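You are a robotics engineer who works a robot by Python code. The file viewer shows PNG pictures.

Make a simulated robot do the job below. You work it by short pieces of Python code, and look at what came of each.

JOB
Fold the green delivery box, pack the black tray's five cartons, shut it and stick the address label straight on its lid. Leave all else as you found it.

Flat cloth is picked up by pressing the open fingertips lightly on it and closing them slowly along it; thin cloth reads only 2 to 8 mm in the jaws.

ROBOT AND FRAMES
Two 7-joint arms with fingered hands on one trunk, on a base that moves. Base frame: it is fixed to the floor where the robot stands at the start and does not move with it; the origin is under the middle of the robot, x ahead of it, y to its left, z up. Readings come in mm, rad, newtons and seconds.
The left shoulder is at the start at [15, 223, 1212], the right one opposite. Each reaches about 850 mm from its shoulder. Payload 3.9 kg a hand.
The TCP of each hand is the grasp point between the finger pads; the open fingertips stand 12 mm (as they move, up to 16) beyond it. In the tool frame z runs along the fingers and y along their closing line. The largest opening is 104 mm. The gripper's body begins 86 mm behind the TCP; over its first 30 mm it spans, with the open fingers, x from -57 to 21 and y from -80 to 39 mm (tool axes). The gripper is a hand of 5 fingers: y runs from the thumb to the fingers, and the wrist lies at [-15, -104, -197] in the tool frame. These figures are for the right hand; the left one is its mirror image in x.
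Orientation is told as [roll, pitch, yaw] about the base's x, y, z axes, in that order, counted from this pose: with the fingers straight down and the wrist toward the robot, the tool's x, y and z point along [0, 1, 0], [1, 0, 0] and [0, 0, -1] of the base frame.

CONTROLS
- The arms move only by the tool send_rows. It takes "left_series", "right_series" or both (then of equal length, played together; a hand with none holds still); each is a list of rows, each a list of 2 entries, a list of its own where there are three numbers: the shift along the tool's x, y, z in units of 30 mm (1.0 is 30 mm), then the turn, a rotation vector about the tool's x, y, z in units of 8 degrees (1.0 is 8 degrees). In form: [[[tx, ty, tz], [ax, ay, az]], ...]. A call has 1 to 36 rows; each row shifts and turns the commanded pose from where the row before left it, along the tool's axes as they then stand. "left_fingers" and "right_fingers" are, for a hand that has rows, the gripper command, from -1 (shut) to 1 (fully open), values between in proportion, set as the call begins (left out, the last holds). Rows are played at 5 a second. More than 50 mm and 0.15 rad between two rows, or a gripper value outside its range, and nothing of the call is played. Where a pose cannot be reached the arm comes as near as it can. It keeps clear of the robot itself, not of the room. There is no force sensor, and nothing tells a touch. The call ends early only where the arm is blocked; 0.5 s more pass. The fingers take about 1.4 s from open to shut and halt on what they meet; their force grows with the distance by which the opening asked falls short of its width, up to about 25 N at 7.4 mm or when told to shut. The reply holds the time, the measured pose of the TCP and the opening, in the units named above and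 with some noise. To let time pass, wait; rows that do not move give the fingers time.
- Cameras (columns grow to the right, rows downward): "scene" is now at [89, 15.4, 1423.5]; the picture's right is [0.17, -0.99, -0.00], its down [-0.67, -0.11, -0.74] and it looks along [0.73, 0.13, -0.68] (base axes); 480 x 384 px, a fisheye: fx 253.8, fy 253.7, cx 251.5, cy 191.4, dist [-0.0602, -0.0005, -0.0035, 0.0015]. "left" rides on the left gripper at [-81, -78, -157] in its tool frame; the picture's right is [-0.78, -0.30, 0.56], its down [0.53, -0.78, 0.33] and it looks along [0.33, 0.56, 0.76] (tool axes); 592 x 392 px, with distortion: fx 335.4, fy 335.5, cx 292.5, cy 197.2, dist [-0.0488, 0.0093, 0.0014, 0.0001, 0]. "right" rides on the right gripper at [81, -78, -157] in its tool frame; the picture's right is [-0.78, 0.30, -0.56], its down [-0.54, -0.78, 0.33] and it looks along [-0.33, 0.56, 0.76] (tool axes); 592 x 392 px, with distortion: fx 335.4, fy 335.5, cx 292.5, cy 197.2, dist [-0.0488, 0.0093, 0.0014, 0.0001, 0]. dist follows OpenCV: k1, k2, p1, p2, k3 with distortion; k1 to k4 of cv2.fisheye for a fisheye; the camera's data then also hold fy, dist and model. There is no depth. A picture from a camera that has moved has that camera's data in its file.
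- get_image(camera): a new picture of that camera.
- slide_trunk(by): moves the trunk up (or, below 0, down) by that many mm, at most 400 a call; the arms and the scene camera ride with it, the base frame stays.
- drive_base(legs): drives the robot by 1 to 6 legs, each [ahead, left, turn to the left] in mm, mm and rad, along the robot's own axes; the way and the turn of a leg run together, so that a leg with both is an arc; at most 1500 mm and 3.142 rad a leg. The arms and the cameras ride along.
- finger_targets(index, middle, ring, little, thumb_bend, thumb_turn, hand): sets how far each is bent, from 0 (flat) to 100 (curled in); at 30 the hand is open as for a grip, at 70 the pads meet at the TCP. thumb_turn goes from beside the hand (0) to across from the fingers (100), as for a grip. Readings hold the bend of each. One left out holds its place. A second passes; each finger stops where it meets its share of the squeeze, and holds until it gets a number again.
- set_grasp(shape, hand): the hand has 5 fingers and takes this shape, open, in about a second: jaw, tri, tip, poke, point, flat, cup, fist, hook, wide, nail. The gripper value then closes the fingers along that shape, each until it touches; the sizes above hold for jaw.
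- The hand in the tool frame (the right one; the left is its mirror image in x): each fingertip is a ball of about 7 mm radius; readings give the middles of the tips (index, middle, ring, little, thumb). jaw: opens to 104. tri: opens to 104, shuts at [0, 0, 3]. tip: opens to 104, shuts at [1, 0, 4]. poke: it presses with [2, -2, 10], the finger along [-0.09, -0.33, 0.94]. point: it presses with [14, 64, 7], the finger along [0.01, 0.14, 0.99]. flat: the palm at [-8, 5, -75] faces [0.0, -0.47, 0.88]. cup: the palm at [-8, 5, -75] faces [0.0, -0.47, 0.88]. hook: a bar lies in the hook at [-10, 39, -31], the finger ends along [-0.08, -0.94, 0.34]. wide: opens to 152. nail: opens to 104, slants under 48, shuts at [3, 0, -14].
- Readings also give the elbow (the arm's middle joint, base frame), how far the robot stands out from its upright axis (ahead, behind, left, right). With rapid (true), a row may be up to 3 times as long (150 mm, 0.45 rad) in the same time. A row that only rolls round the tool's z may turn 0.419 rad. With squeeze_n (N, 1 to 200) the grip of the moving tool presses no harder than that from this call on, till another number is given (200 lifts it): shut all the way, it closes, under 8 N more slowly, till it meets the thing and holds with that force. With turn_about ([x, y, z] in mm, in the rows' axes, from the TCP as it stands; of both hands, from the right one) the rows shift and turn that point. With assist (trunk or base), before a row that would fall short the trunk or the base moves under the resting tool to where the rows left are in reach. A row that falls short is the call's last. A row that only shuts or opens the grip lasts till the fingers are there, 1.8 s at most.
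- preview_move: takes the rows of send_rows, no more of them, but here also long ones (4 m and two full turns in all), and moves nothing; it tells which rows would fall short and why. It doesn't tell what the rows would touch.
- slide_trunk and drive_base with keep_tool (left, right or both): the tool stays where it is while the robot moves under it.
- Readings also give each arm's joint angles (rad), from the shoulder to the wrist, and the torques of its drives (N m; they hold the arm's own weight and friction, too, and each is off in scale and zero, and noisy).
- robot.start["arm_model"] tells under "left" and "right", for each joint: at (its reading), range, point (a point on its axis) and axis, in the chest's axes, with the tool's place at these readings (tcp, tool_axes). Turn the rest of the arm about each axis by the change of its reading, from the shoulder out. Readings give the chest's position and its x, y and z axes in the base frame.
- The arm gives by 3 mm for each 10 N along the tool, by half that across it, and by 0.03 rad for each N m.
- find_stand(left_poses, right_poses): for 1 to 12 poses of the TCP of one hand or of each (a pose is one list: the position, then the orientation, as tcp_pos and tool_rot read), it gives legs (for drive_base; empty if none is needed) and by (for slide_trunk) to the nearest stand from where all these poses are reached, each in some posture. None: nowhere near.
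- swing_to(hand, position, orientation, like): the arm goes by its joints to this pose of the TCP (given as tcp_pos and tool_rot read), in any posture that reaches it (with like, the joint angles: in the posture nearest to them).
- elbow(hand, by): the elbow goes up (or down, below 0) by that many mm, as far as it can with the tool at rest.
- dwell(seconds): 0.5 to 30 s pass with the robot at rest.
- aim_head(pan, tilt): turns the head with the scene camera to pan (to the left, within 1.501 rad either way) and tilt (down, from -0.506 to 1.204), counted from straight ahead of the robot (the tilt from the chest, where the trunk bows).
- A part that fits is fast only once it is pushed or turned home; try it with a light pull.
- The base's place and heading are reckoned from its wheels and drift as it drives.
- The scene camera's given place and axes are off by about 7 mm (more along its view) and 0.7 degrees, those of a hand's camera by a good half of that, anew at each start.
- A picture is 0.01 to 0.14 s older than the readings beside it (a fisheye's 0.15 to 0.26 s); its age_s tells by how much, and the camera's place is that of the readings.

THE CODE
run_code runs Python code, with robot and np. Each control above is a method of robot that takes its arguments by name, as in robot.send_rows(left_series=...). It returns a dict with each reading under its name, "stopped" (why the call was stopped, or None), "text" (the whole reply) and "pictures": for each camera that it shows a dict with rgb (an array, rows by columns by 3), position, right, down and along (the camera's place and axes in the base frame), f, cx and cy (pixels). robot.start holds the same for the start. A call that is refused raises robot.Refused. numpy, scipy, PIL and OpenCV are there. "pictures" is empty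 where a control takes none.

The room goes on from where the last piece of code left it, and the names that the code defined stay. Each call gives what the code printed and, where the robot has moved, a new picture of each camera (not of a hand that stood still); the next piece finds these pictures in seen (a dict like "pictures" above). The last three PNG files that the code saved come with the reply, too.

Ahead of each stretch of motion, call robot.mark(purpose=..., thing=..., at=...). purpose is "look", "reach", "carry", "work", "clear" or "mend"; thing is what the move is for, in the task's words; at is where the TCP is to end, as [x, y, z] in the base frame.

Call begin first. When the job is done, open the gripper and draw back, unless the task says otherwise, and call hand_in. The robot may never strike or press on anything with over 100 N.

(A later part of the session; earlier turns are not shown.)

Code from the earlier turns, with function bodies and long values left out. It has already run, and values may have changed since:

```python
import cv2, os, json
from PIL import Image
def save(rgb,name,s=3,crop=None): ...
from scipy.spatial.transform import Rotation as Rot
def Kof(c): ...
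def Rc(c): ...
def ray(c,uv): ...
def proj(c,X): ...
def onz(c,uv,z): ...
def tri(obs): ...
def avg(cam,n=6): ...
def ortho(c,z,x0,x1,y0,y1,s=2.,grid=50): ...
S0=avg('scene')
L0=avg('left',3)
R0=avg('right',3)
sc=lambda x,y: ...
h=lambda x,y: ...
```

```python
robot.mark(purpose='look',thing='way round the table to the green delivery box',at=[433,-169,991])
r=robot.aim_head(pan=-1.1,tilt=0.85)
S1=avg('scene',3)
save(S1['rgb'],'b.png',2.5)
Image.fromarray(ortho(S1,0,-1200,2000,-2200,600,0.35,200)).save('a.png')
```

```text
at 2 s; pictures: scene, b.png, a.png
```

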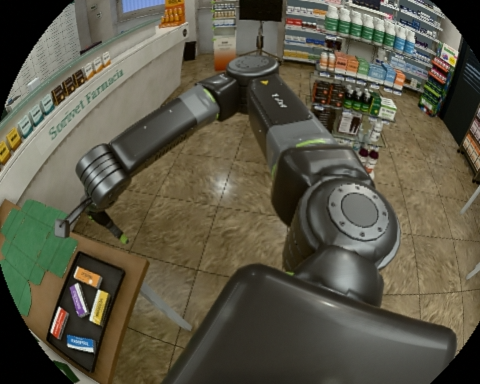

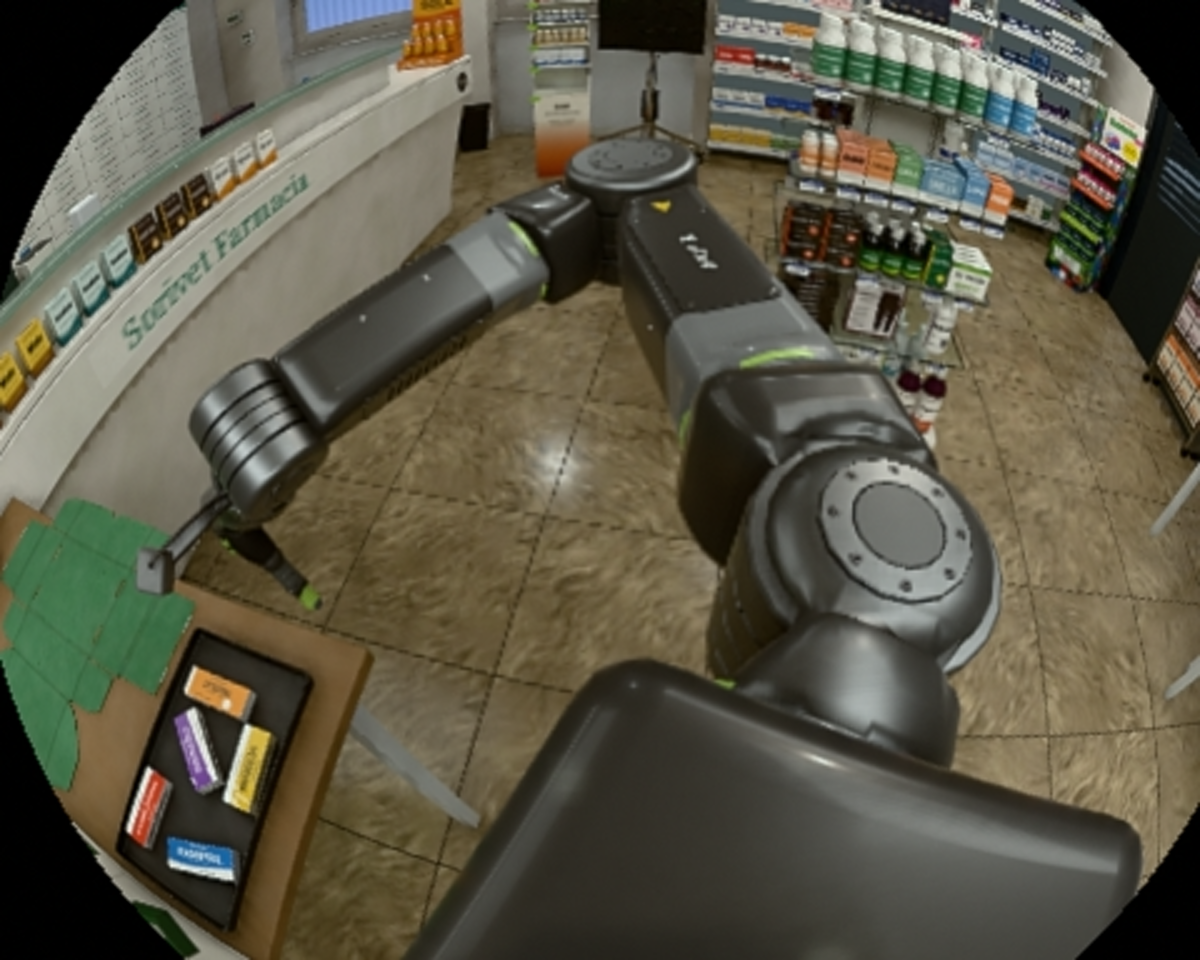

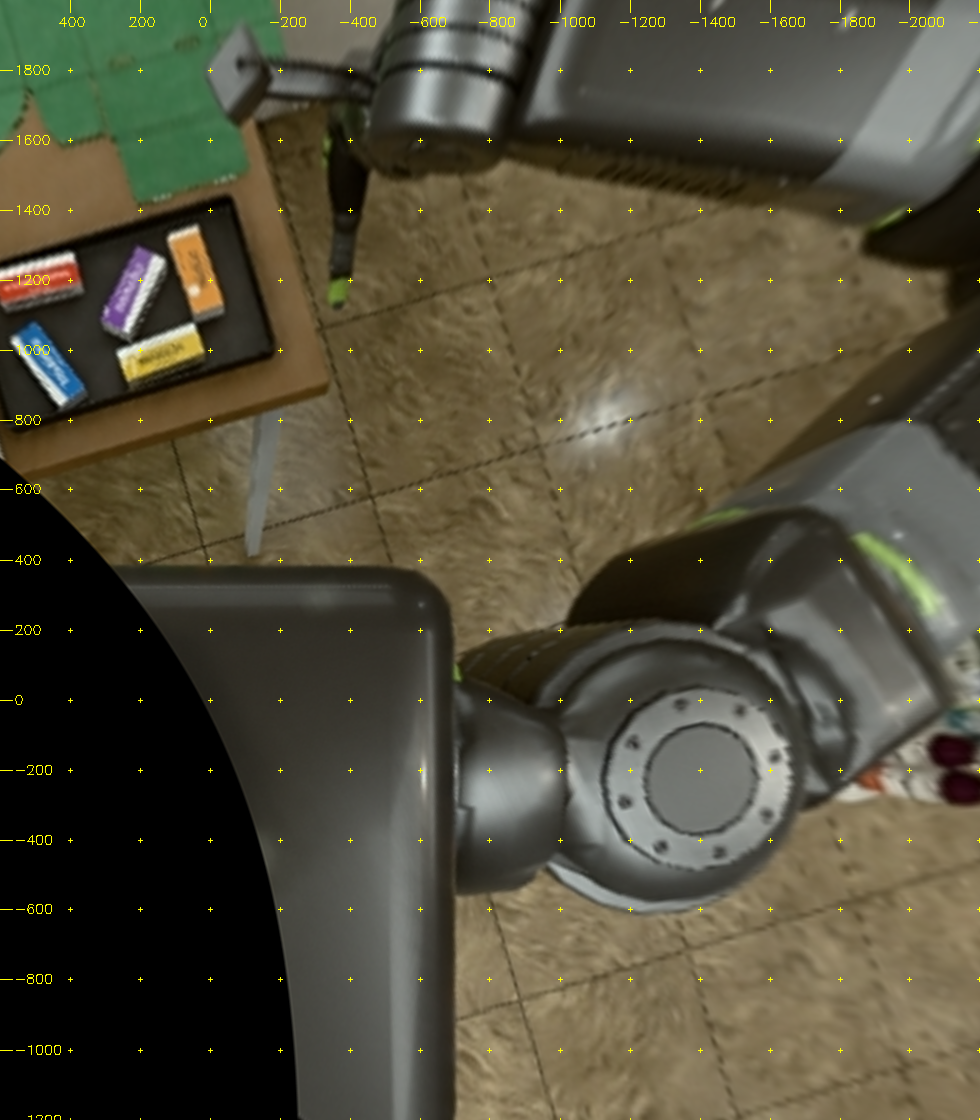

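```python
a0=np.radians(16.5); U=np.array([np.cos(a0),np.sin(a0),0]); V=np.array([-np.sin(a0),np.cos(a0),0])
for nm,o in [('carton',[(S0,(1306/3,332/3)),(R0,h(1418,195))]),('text a end',[(S0,(1318/3,392/3)),(R0,h(1358,285))])]:
    X,e=tri(o); print(nm,X,X@U,X@V,e)
def leg_to(p,q):
    dth=q[2]-p[2]; c,s=np.cos(p[2]),np.sin(p[2]); d=np.array([[c,s],[-s,c]])@(np.array(q[:2])-p[:2])
    if abs(dth)<1e-6: return [d[0],d[1],0.]
    Vm=np.array([[np.sin(dth),-(1-np.cos(dth))],[1-np.cos(dth),np.sin(dth)]])/dth
    w=np.linalg.solve(Vm,d); return [float(w[0]),float(w[1]),float(dth)]
def along(p,l,t):
    dth=l[2]*t; w=np.array(l[:2])*t
    d=w if abs(dth)<1e-6 else np.array([[np.sin(dth),-(1-np.cos(dth))],[1-np.cos(dth),np.sin(dth)]])/dth@w
    c,s=np.cos(p[2]),np.sin(p[2]); return np.r_[p[:2]+np.array([[c,-s],[s,c]])@d,p[2]+dth]
fin=U*870+V*(-296-390)
way=[np.array([-2.3,-.9,0.001]),np.array([30,-330,0.15]),np.array([500,-620,1.45]),np.array([fin[0],fin[1],a0+np.pi/2])]
legs=[leg_to(way[i],way[i+1]) for i in range(3)]
print(legs,fin)
for i,l in enumerate(legs):
    for t in np.linspace(0,1,5):
        p=along(way[i],l,t); c,s=np.cos(p[2]),np.sin(p[2]); f=lambda x,y:np.array([p[0]+c*x-s*y,p[1]+s*x+c*y,0])
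        uv=lambda X:(int(X@U),int(X@V))
        print(uv(f(0,0)),int(np.hypot(p[0]-395,p[1]+192)),'Lh',uv(f(580,200)),'Lel',uv(f(241,500)),'Rh',uv(f(490,-170)),'Rel',uv(f(231,-536)))
```

```text
carton [ 1672.3 -1048.9   946.9] 1305.563160359452 -1480.6637322615284 [array([-0.2, -0.1]), array([0. , 0.5])]
text a end [ 1564.1 -1068.8   840.7] 1196.1525514007892 -1468.983354492257 [array([-0.2, -0.2]), array([-0. ,  0.5])]
[[7.391369117145192, -330.90481898688313, 0.149], [128.2617650285671, -579.1298303462095, 1.3], [165.5934973774511, -548.4500238694062, 0.40877565337396105]] [1029.  -410.7    0. ]
(-2, 0) 440 Lh (610, 27) Lel (370, 411) Rh (419, -301) Rel (67, -579)
(-22, -80) 408 Lh (588, -30) Lel (334, 344) Rh (410, -366) Rel (68, -656)
(-39, -161) 388 Lh (569, -88) Lel (301, 276) Rh (403, -430) Rel (73, -734)
(-53, -242) 381 Lh (552, -147) Lel (270, 207) Rh (398, -495) Rel (80, -810)
(-64, -324) 390 Lh (537, -206) Lel (242, 137) Rh (397, -560) Rel (90, -887)
(-64, -324) 390 Lh (537, -206) Lel (242, 137) Rh (397, -560) Rel (90, -887)
(-29, -468) 393 Lh (503, -163) Lel (114, 67) Rh (483, -544) Rel (297, -951)
(49, -592) 403 Lh (457, -134) Lel (14, -38) Rh (560, -500) Rel (513, -946)
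(164, -685) 420 Lh (404, -120) Lel (-45, -171) Rh (619, -435) Rel (717, -872)
(303, -736) 440 Lh (350, -124) Lel (-59, -316) Rh (654, -354) Rel (886, -737)
(303, -736) 440 Lh (350, -124) Lel (-59, -316) Rh (654, -354) Rel (886, -737)
(446, -745) 465 Lh (430, -132) Lel (42, -365) Rh (756, -329) Rel (1026, -687)
(589, -740) 517 Lh (511, -131) Lel (148, -402) Rh (855, -294) Rel (1160, -622)
(731, -720) 587 Lh (591, -122) Lel (258, -429) Rh (950, -250) Rel (1287, -545)
(870, -686) 670 Lh (670, -106) Lel (370, -445) Rh (1040, -196) Rel (1406, -455)
at 2 s; pictures: none, as the robot has not moved
```

```python
for nm,o in [('sponge',[(S0,(582/3,255/3)),(L0,h(235,75))]),('corner',[(S0,(505/3,322/3)),(L0,h(216,266))]),('dispenser foot',[(S0,(205+276/10,95+377/10)),(L0,h(570,104))]),
             ('carton',[(S1,h(277,163)),(R0,h(1418,195)),(S0,(1306/3,332/3))])]:
    X,e=tri(o); print(nm,X,X@U,X@V,e)
for px in [(505/3,322/3),(850/3,303/3),(1300/3,338/3)]:
    for z in (900,950,1000):
        X=onz(S0,px,z)[0]; print(px,z,int(X@U),int(X@V))
```

```text
sponge [1556.3  644.2  929.1] 1675.1438147654778 175.68487003142167 [array([ 0.6, -0.3]), array([-0.3,  1.5])]
corner [1228.5  672.9  913.2] 1369.0025511732556 296.2728278708989 [array([ 0.3, -0.3]), array([0.2, 1. ])]
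dispenser foot [1027.5  261.1  881.6] 1059.3776839652614 -41.45081516052722 [array([0.8, 0.3]), array([-1.8,  0.9])]
carton [ 1639.  -1025.    952.3] 1280.4040589381425 -1448.3225517419032 [array([-0. , -0.6]), array([0.2, 0.5]), array([-0.5,  0.4])]
(168.33333333333334, 107.33333333333333) 900 1397 305
(168.33333333333334, 107.33333333333333) 950 1272 274
(168.33333333333334, 107.33333333333333) 1000 1147 244
(283.3333333333333, 101.0) 900 1366 -332
(283.3333333333333, 101.0) 950 1244 -301
(283.3333333333333, 101.0) 1000 1122 -270
(433.3333333333333, 112.66666666666667) 900 1370 -1544
(433.3333333333333, 112.66666666666667) 950 1248 -1397
(433.3333333333333, 112.66666666666667) 1000 1126 -1251
at 2 s; pictures: none, as the robot has not moved
```

```python
fin=U*855+V*(-296-390)
way[3]=np.array([fin[0],fin[1],a0+np.pi/2])
legs=[[float(x) for x in leg_to(way[i],way[i+1])] for i in range(3)]
e=fin+V*433+U*169
robot.mark(purpose='reach',thing='green delivery box',at=[float(e[0]),float(e[1]),991])
robot.aim_head(pan=0.0,tilt=0.85)
r=robot.drive_base(legs=legs)
print(r['text'])
S2=avg('scene',5); save(S2['rgb'],'a.png',3)
```

```text
time: 23.9
left_tcp_pos: [667.1, 34.1, 1020.0]
left_tool_rot: [-0.001, 0.003, 1.85]
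left_width: 103.5
left_shape: jaw
left_bend: [30.0, 30.0, 30.0, 30.0, 30.0, 97.0]
left_fingertips: [[-5.1, 57.8, 3.3], [10.5, 58.1, 4.7], [28.3, 59.9, -0.3], [43.3, 57.5, -19.1], [0.1, -58.2, 1.8]]
left_joint angles: [1.059, 0.726, -0.848, 1.901, 0.77, -1.602, 0.843]
left_joint torques: [15.37, 3.99, 5.75, 1.06, -0.63, 0.5, -0.02]
left_elbow: [522.5, -294.1, 1096.0]
right_tcp_pos: [1043.1, 51.9, 991.9]
right_tool_rot: [-0.001, 0.002, 1.849]
right_width: 103.3
right_shape: jaw
right_bend: [30.0, 30.0, 30.0, 30.0, 30.0, 97.0]
right_fingertips: [[6.1, 58.2, 2.7], [-11.3, 59.1, 3.8], [-27.7, 59.3, 0.4], [-43.0, 57.2, -19.6], [-0.2, -58.1, 2.4]]
right_joint angles: [1.632, 0.909, -1.7, 2.224, 0.895, -1.344, 1.421]
right_joint torques: [17.01, 0.48, 8.36, 0.49, -0.92, 0.11, -0.06]
right_elbow: [1390.2, -58.2, 1219.5]
trunk travel left (down, up): [-326.0, 65.0]
robot x, y, heading: [1002.6, -411.9, 1.848]
stands out: [595.0, 351.0, 510.0, 534.0]
chest position: [1007.5, -432.8, 1211.4]
chest axes: [[-0.2747, 0.9614, -0.0178], [-0.9615, -0.2748, -0.0013], [-0.0061, 0.0168, 0.9998]]
head pan, tilt: [0.0, 0.848]
cut short: leg 2
at 24 s; pictures: scene, right, left, a.png
```

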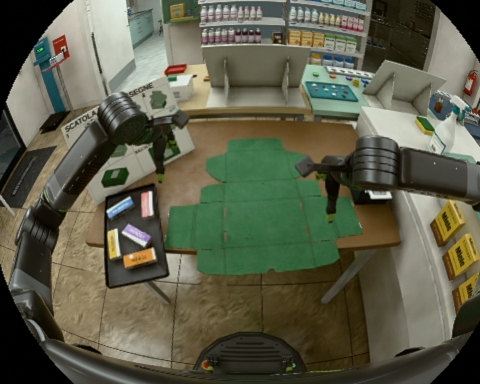

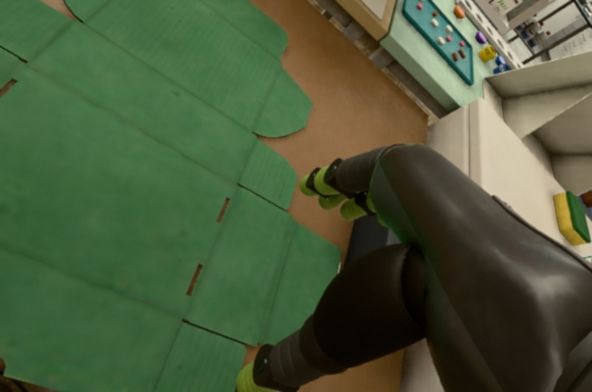

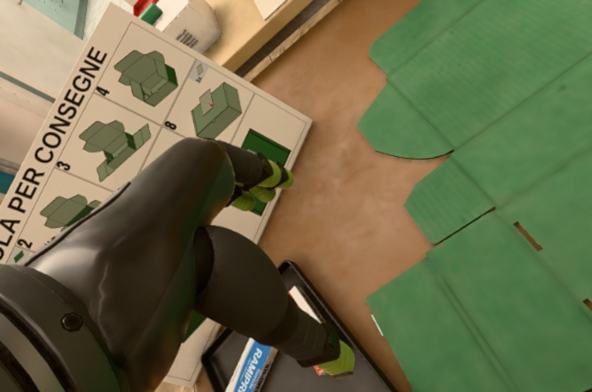

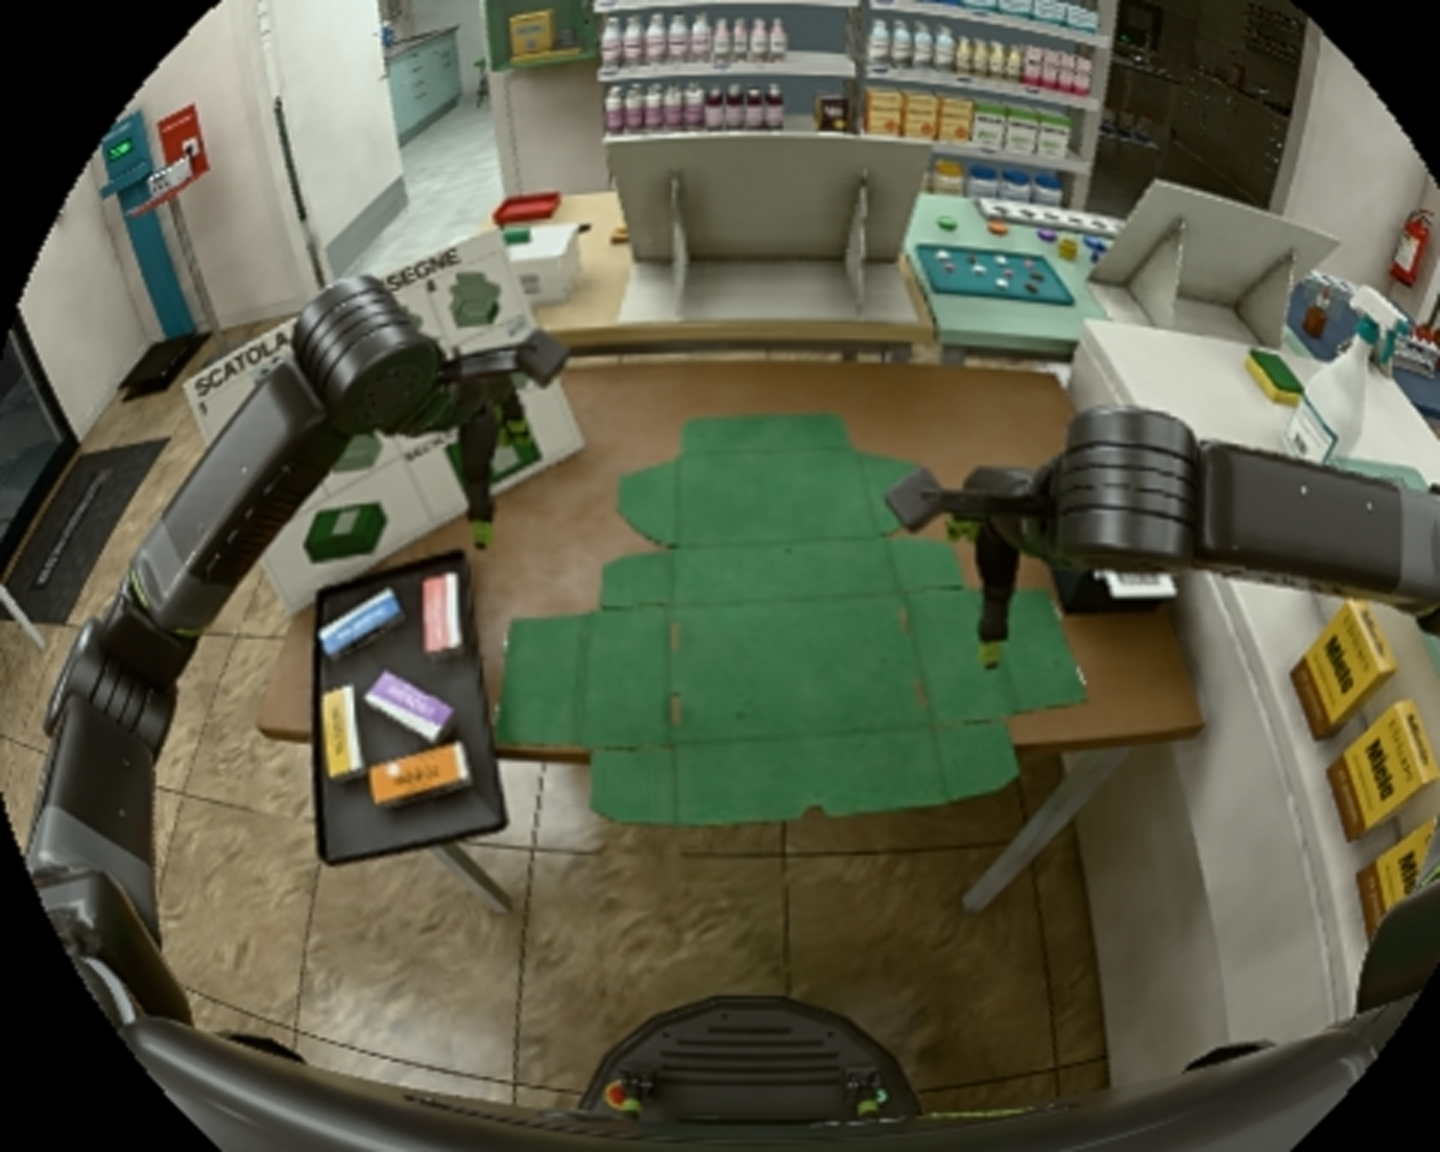

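```python
print(r['stopped'])
RB=np.array([U,V,[0,0,1.]])   # base->table axes
def cT(c):
    d=dict(c); d['position']=RB@np.array(c['position'],float)
    for k in('right','down','along'): d[k]=RB@np.array(c[k],float)
    return d
def orthoT(c,z,u0,u1,v0,v1,s=2.,grid=50):
    us=np.arange(u0,u1,1/s); vs=np.arange(v1,v0,-1/s)
    Vg,Ug=np.meshgrid(vs,us,indexing='ij')
    uv=proj(c,np.c_[Ug.ravel(),Vg.ravel(),np.full(Ug.size,z)]).reshape(len(vs),len(us),2).astype(np.float32)
    im=cv2.remap(c['rgb'],uv[...,0],uv[...,1],cv2.INTER_CUBIC)
    if grid:
        for v in range(int(np.ceil(v0/grid)*grid),int(v1),grid):
            r_=int(round((v1-v)*s)); cv2.putText(im,str(v),(2,r_+4),0,0.45,(255,255,0),1)
            for u in range(int(np.ceil(u0/grid)*grid),int(u1),grid):
                cv2.drawMarker(im,(int(round((u-u0)*s)),r_),(255,255,0),cv2.MARKER_CROSS,5,1)
        for u in range(int(np.ceil(u0/grid)*grid),int(u1),grid):
            cv2.putText(im,str(u),(int((u-u0)*s)-14,14),0,0.45,(255,255,0),1)
    return im
L2=avg('left',3); R2=avg('right',3)
Image.fromarray(orthoT(cT(S0),811,200,1450,-500,500,1.2,100)).save('a.png')
Image.fromarray(orthoT(cT(S2),811,200,1450,-500,500,1.2,100)).save('b.png')
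save(L2['rgb'],'c.png',4,(0,0,340,300))
```

```text
None
at 24 s; pictures: a.png, b.png, c.png
```

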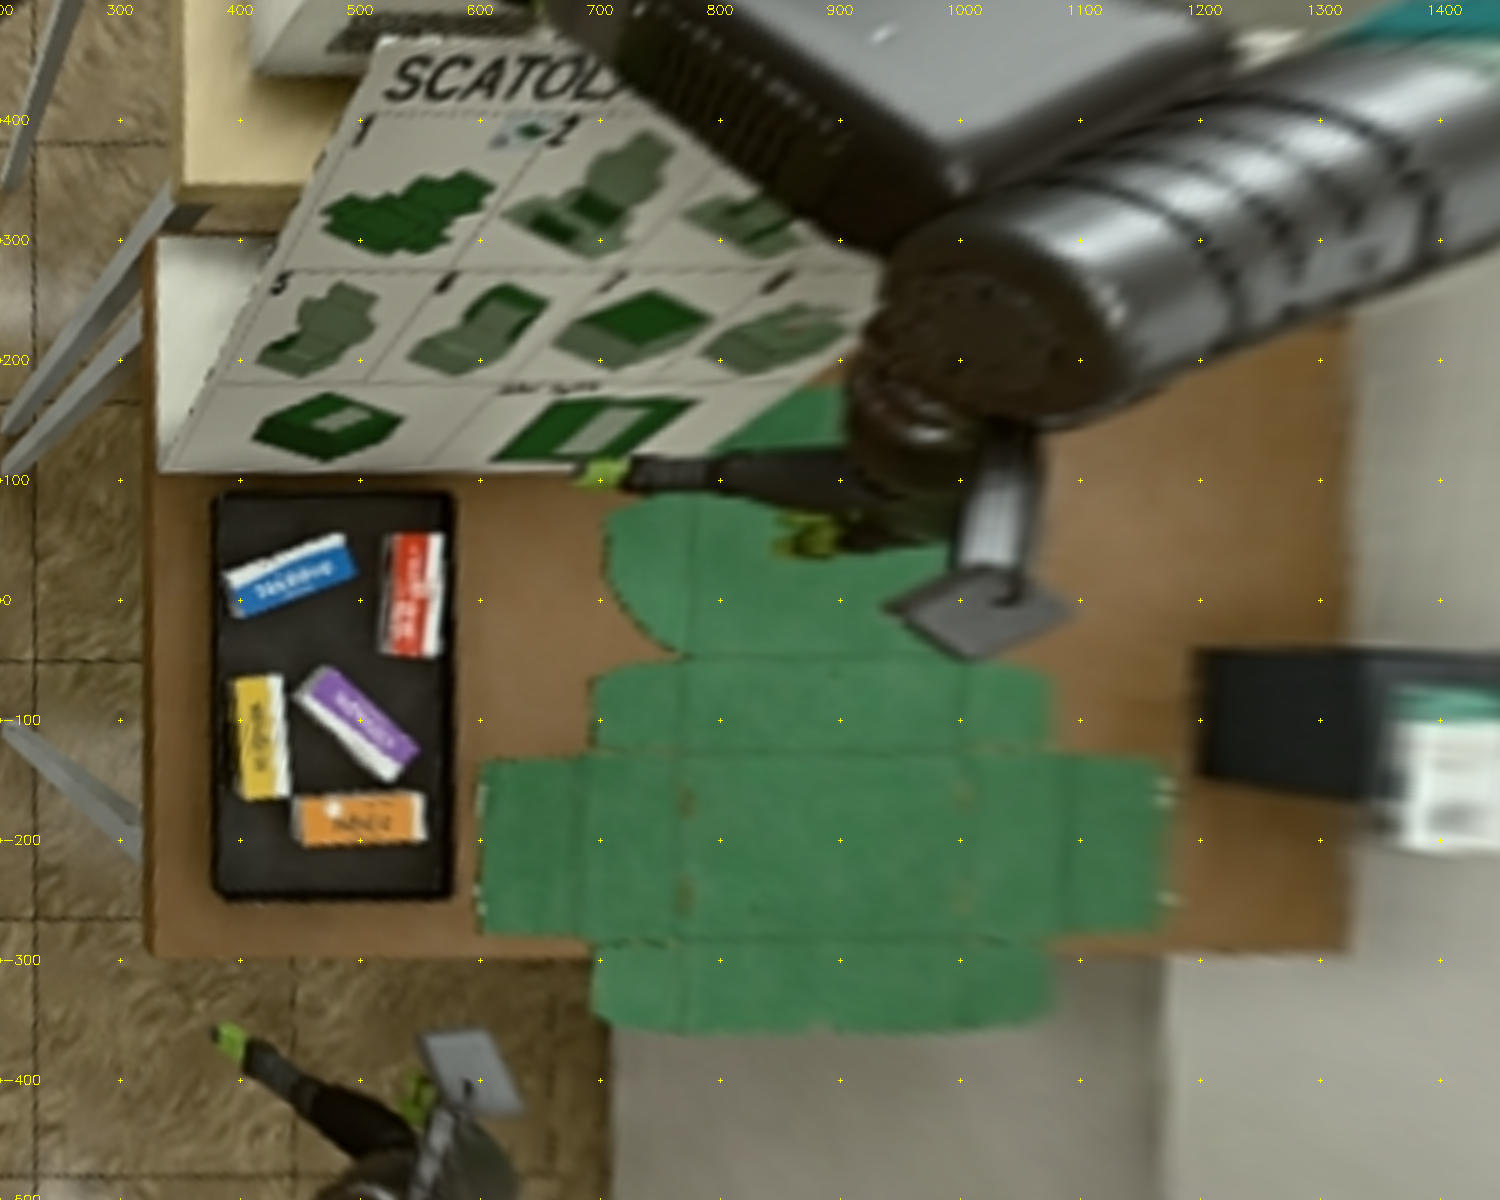

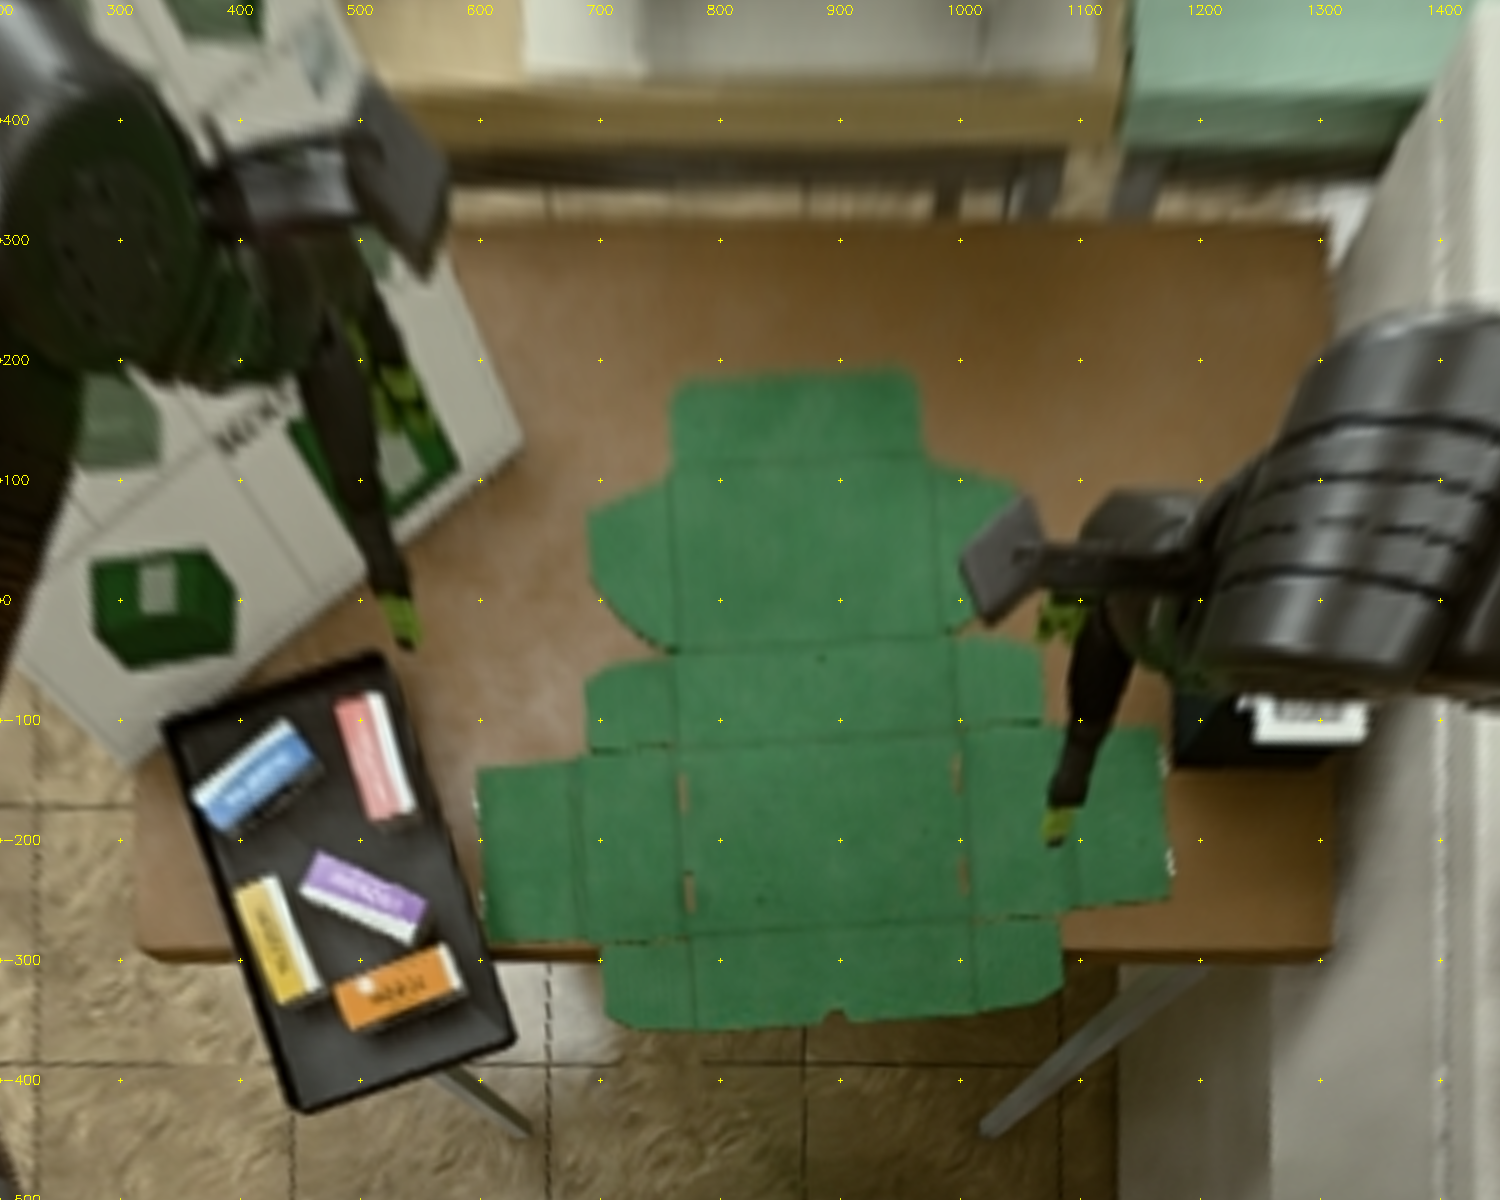

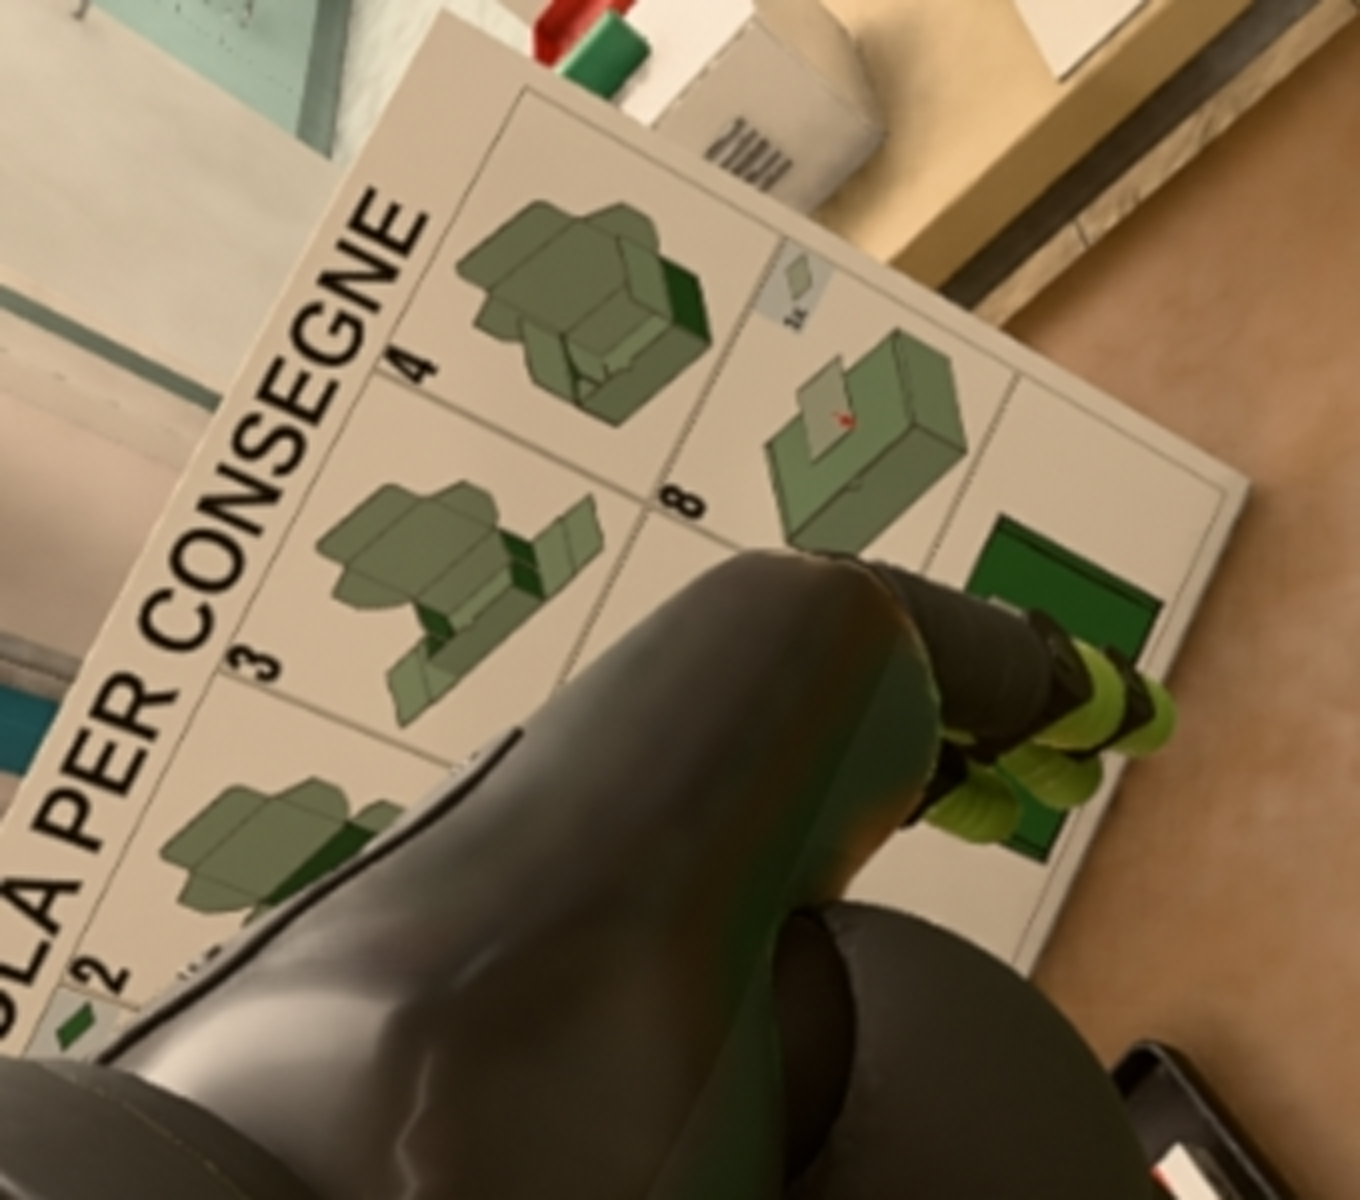

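```python
s2,l2,r2=cT(S2),cT(L2),cT(R2)
q=lambda x,y,s,ox=0,oy=0:((x+.5)/s-.5+ox,(y+.5)/s-.5+oy)
TR,e=tri([(s2,q(497,228,3)),(l2,q(446,10,4))]); print('top right',TR,e)
BR,e=tri([(s2,q(585,450,3)),(l2,q(1250,484,4))]); print('bot right',BR,e)
BL=onz(s2,q(288,616,3),BR[2])[0]; print('bot left',BL, np.linalg.norm(BL-BR))
TL=onz(s2,q(183,381,3),TR[2])[0]; print('top left',TL, np.linalg.norm(TL-TR))
print('orig TL',onz(cT(S0),q(85,820,8,85,150),TR[2]))
R0m=np.array([[0,1,0],[1,0,0],[0,0,-1.]]).T
def Rtool(rpy): return Rot.from_euler('xyz',rpy).as_matrix()@R0m
def rpy_of(Rb): return Rot.from_matrix(Rb@R0m.T).as_euler('xyz')
last=r
def pose(hand,rd=None):
    rd=rd or last
    return RB@np.array(rd[hand+'_tcp_pos']), RB@Rtool(rd[hand+'_tool_rot'])
print(pose('left'),pose('right'))
print(RB@np.r_[r['robot x, y, heading'][:2],0])
pv=robot.preview_move(left_series=[[[-8,4,-3],[0,0,-5]]])
print(pv.keys()); print(pv['text'])
save(S2['rgb'],'a.png',7,(50,60,210,300))
```

```text
top right [ 538.5  270.1 1067. ] [array([ 1.9, -0.5]), array([-3.1,  4.7])]
bot right [651.4  97.1 837.5] [array([ 1.3, -0.9]), array([-1.3,  4. ])]
bot left [ 327.2 -161.   837.5] 414.3956391492573
top left [ 183.5    1.8 1067. ] 445.00423247899425
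orig TL [[ 339.2  266.  1067. ]]
(array([ 649.3, -156.8, 1020. ]), array([[-1.,  0.,  0.],
       [ 0.,  1., -0.],
       [-0., -0., -1.]])) (array([1014.9, -246.5,  991.9]), array([[-1.,  0.,  0.],
       [ 0.,  1., -0.],
       [-0., -0., -1.]]))
[ 844.3 -679.7    0. ]
dict_keys(['stopped', 'text', 'every row is in reach', 'left fingertips at the last pose, as now bent (base frame)', 'pictures'])
every row is in reach
left fingertips at the last pose, as now bent (base frame): [[822.0, 253.0, 1107.0], [812.0, 240.0, 1106.0], [801.0, 226.0, 1110.0], [795.0, 212.0, 1129.0], [916.0, 183.0, 1108.0]]
at 24 s; pictures: scene, a.png
```

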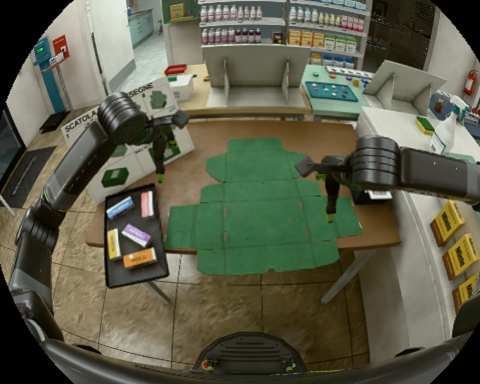

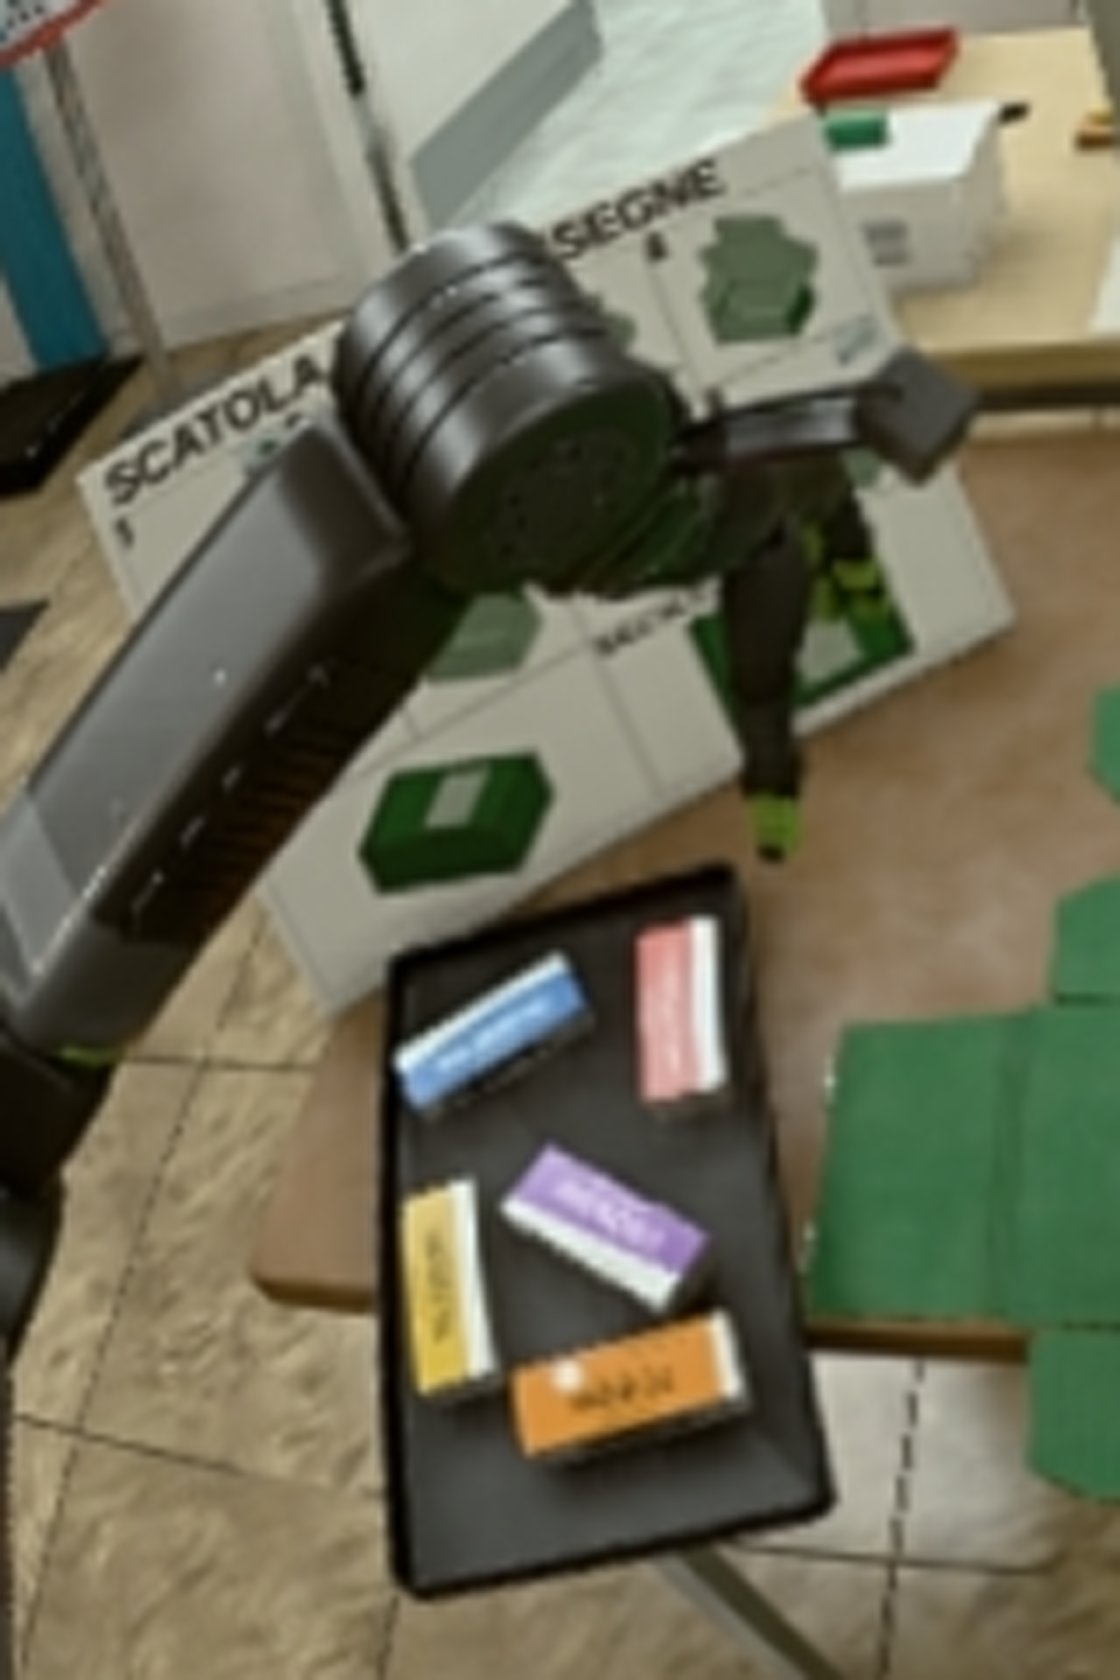

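```python
Image.fromarray(orthoT(l2,811,550,1000,-330,220,2.6,50)).save('a.png')
Image.fromarray(orthoT(r2,811,720,1250,-380,220,2.4,50)).save('b.png')
save(S2['rgb'],'c.png',7,(160,130,370,285))
```

```text
at 24 s; pictures: a.png, b.png, c.png
```

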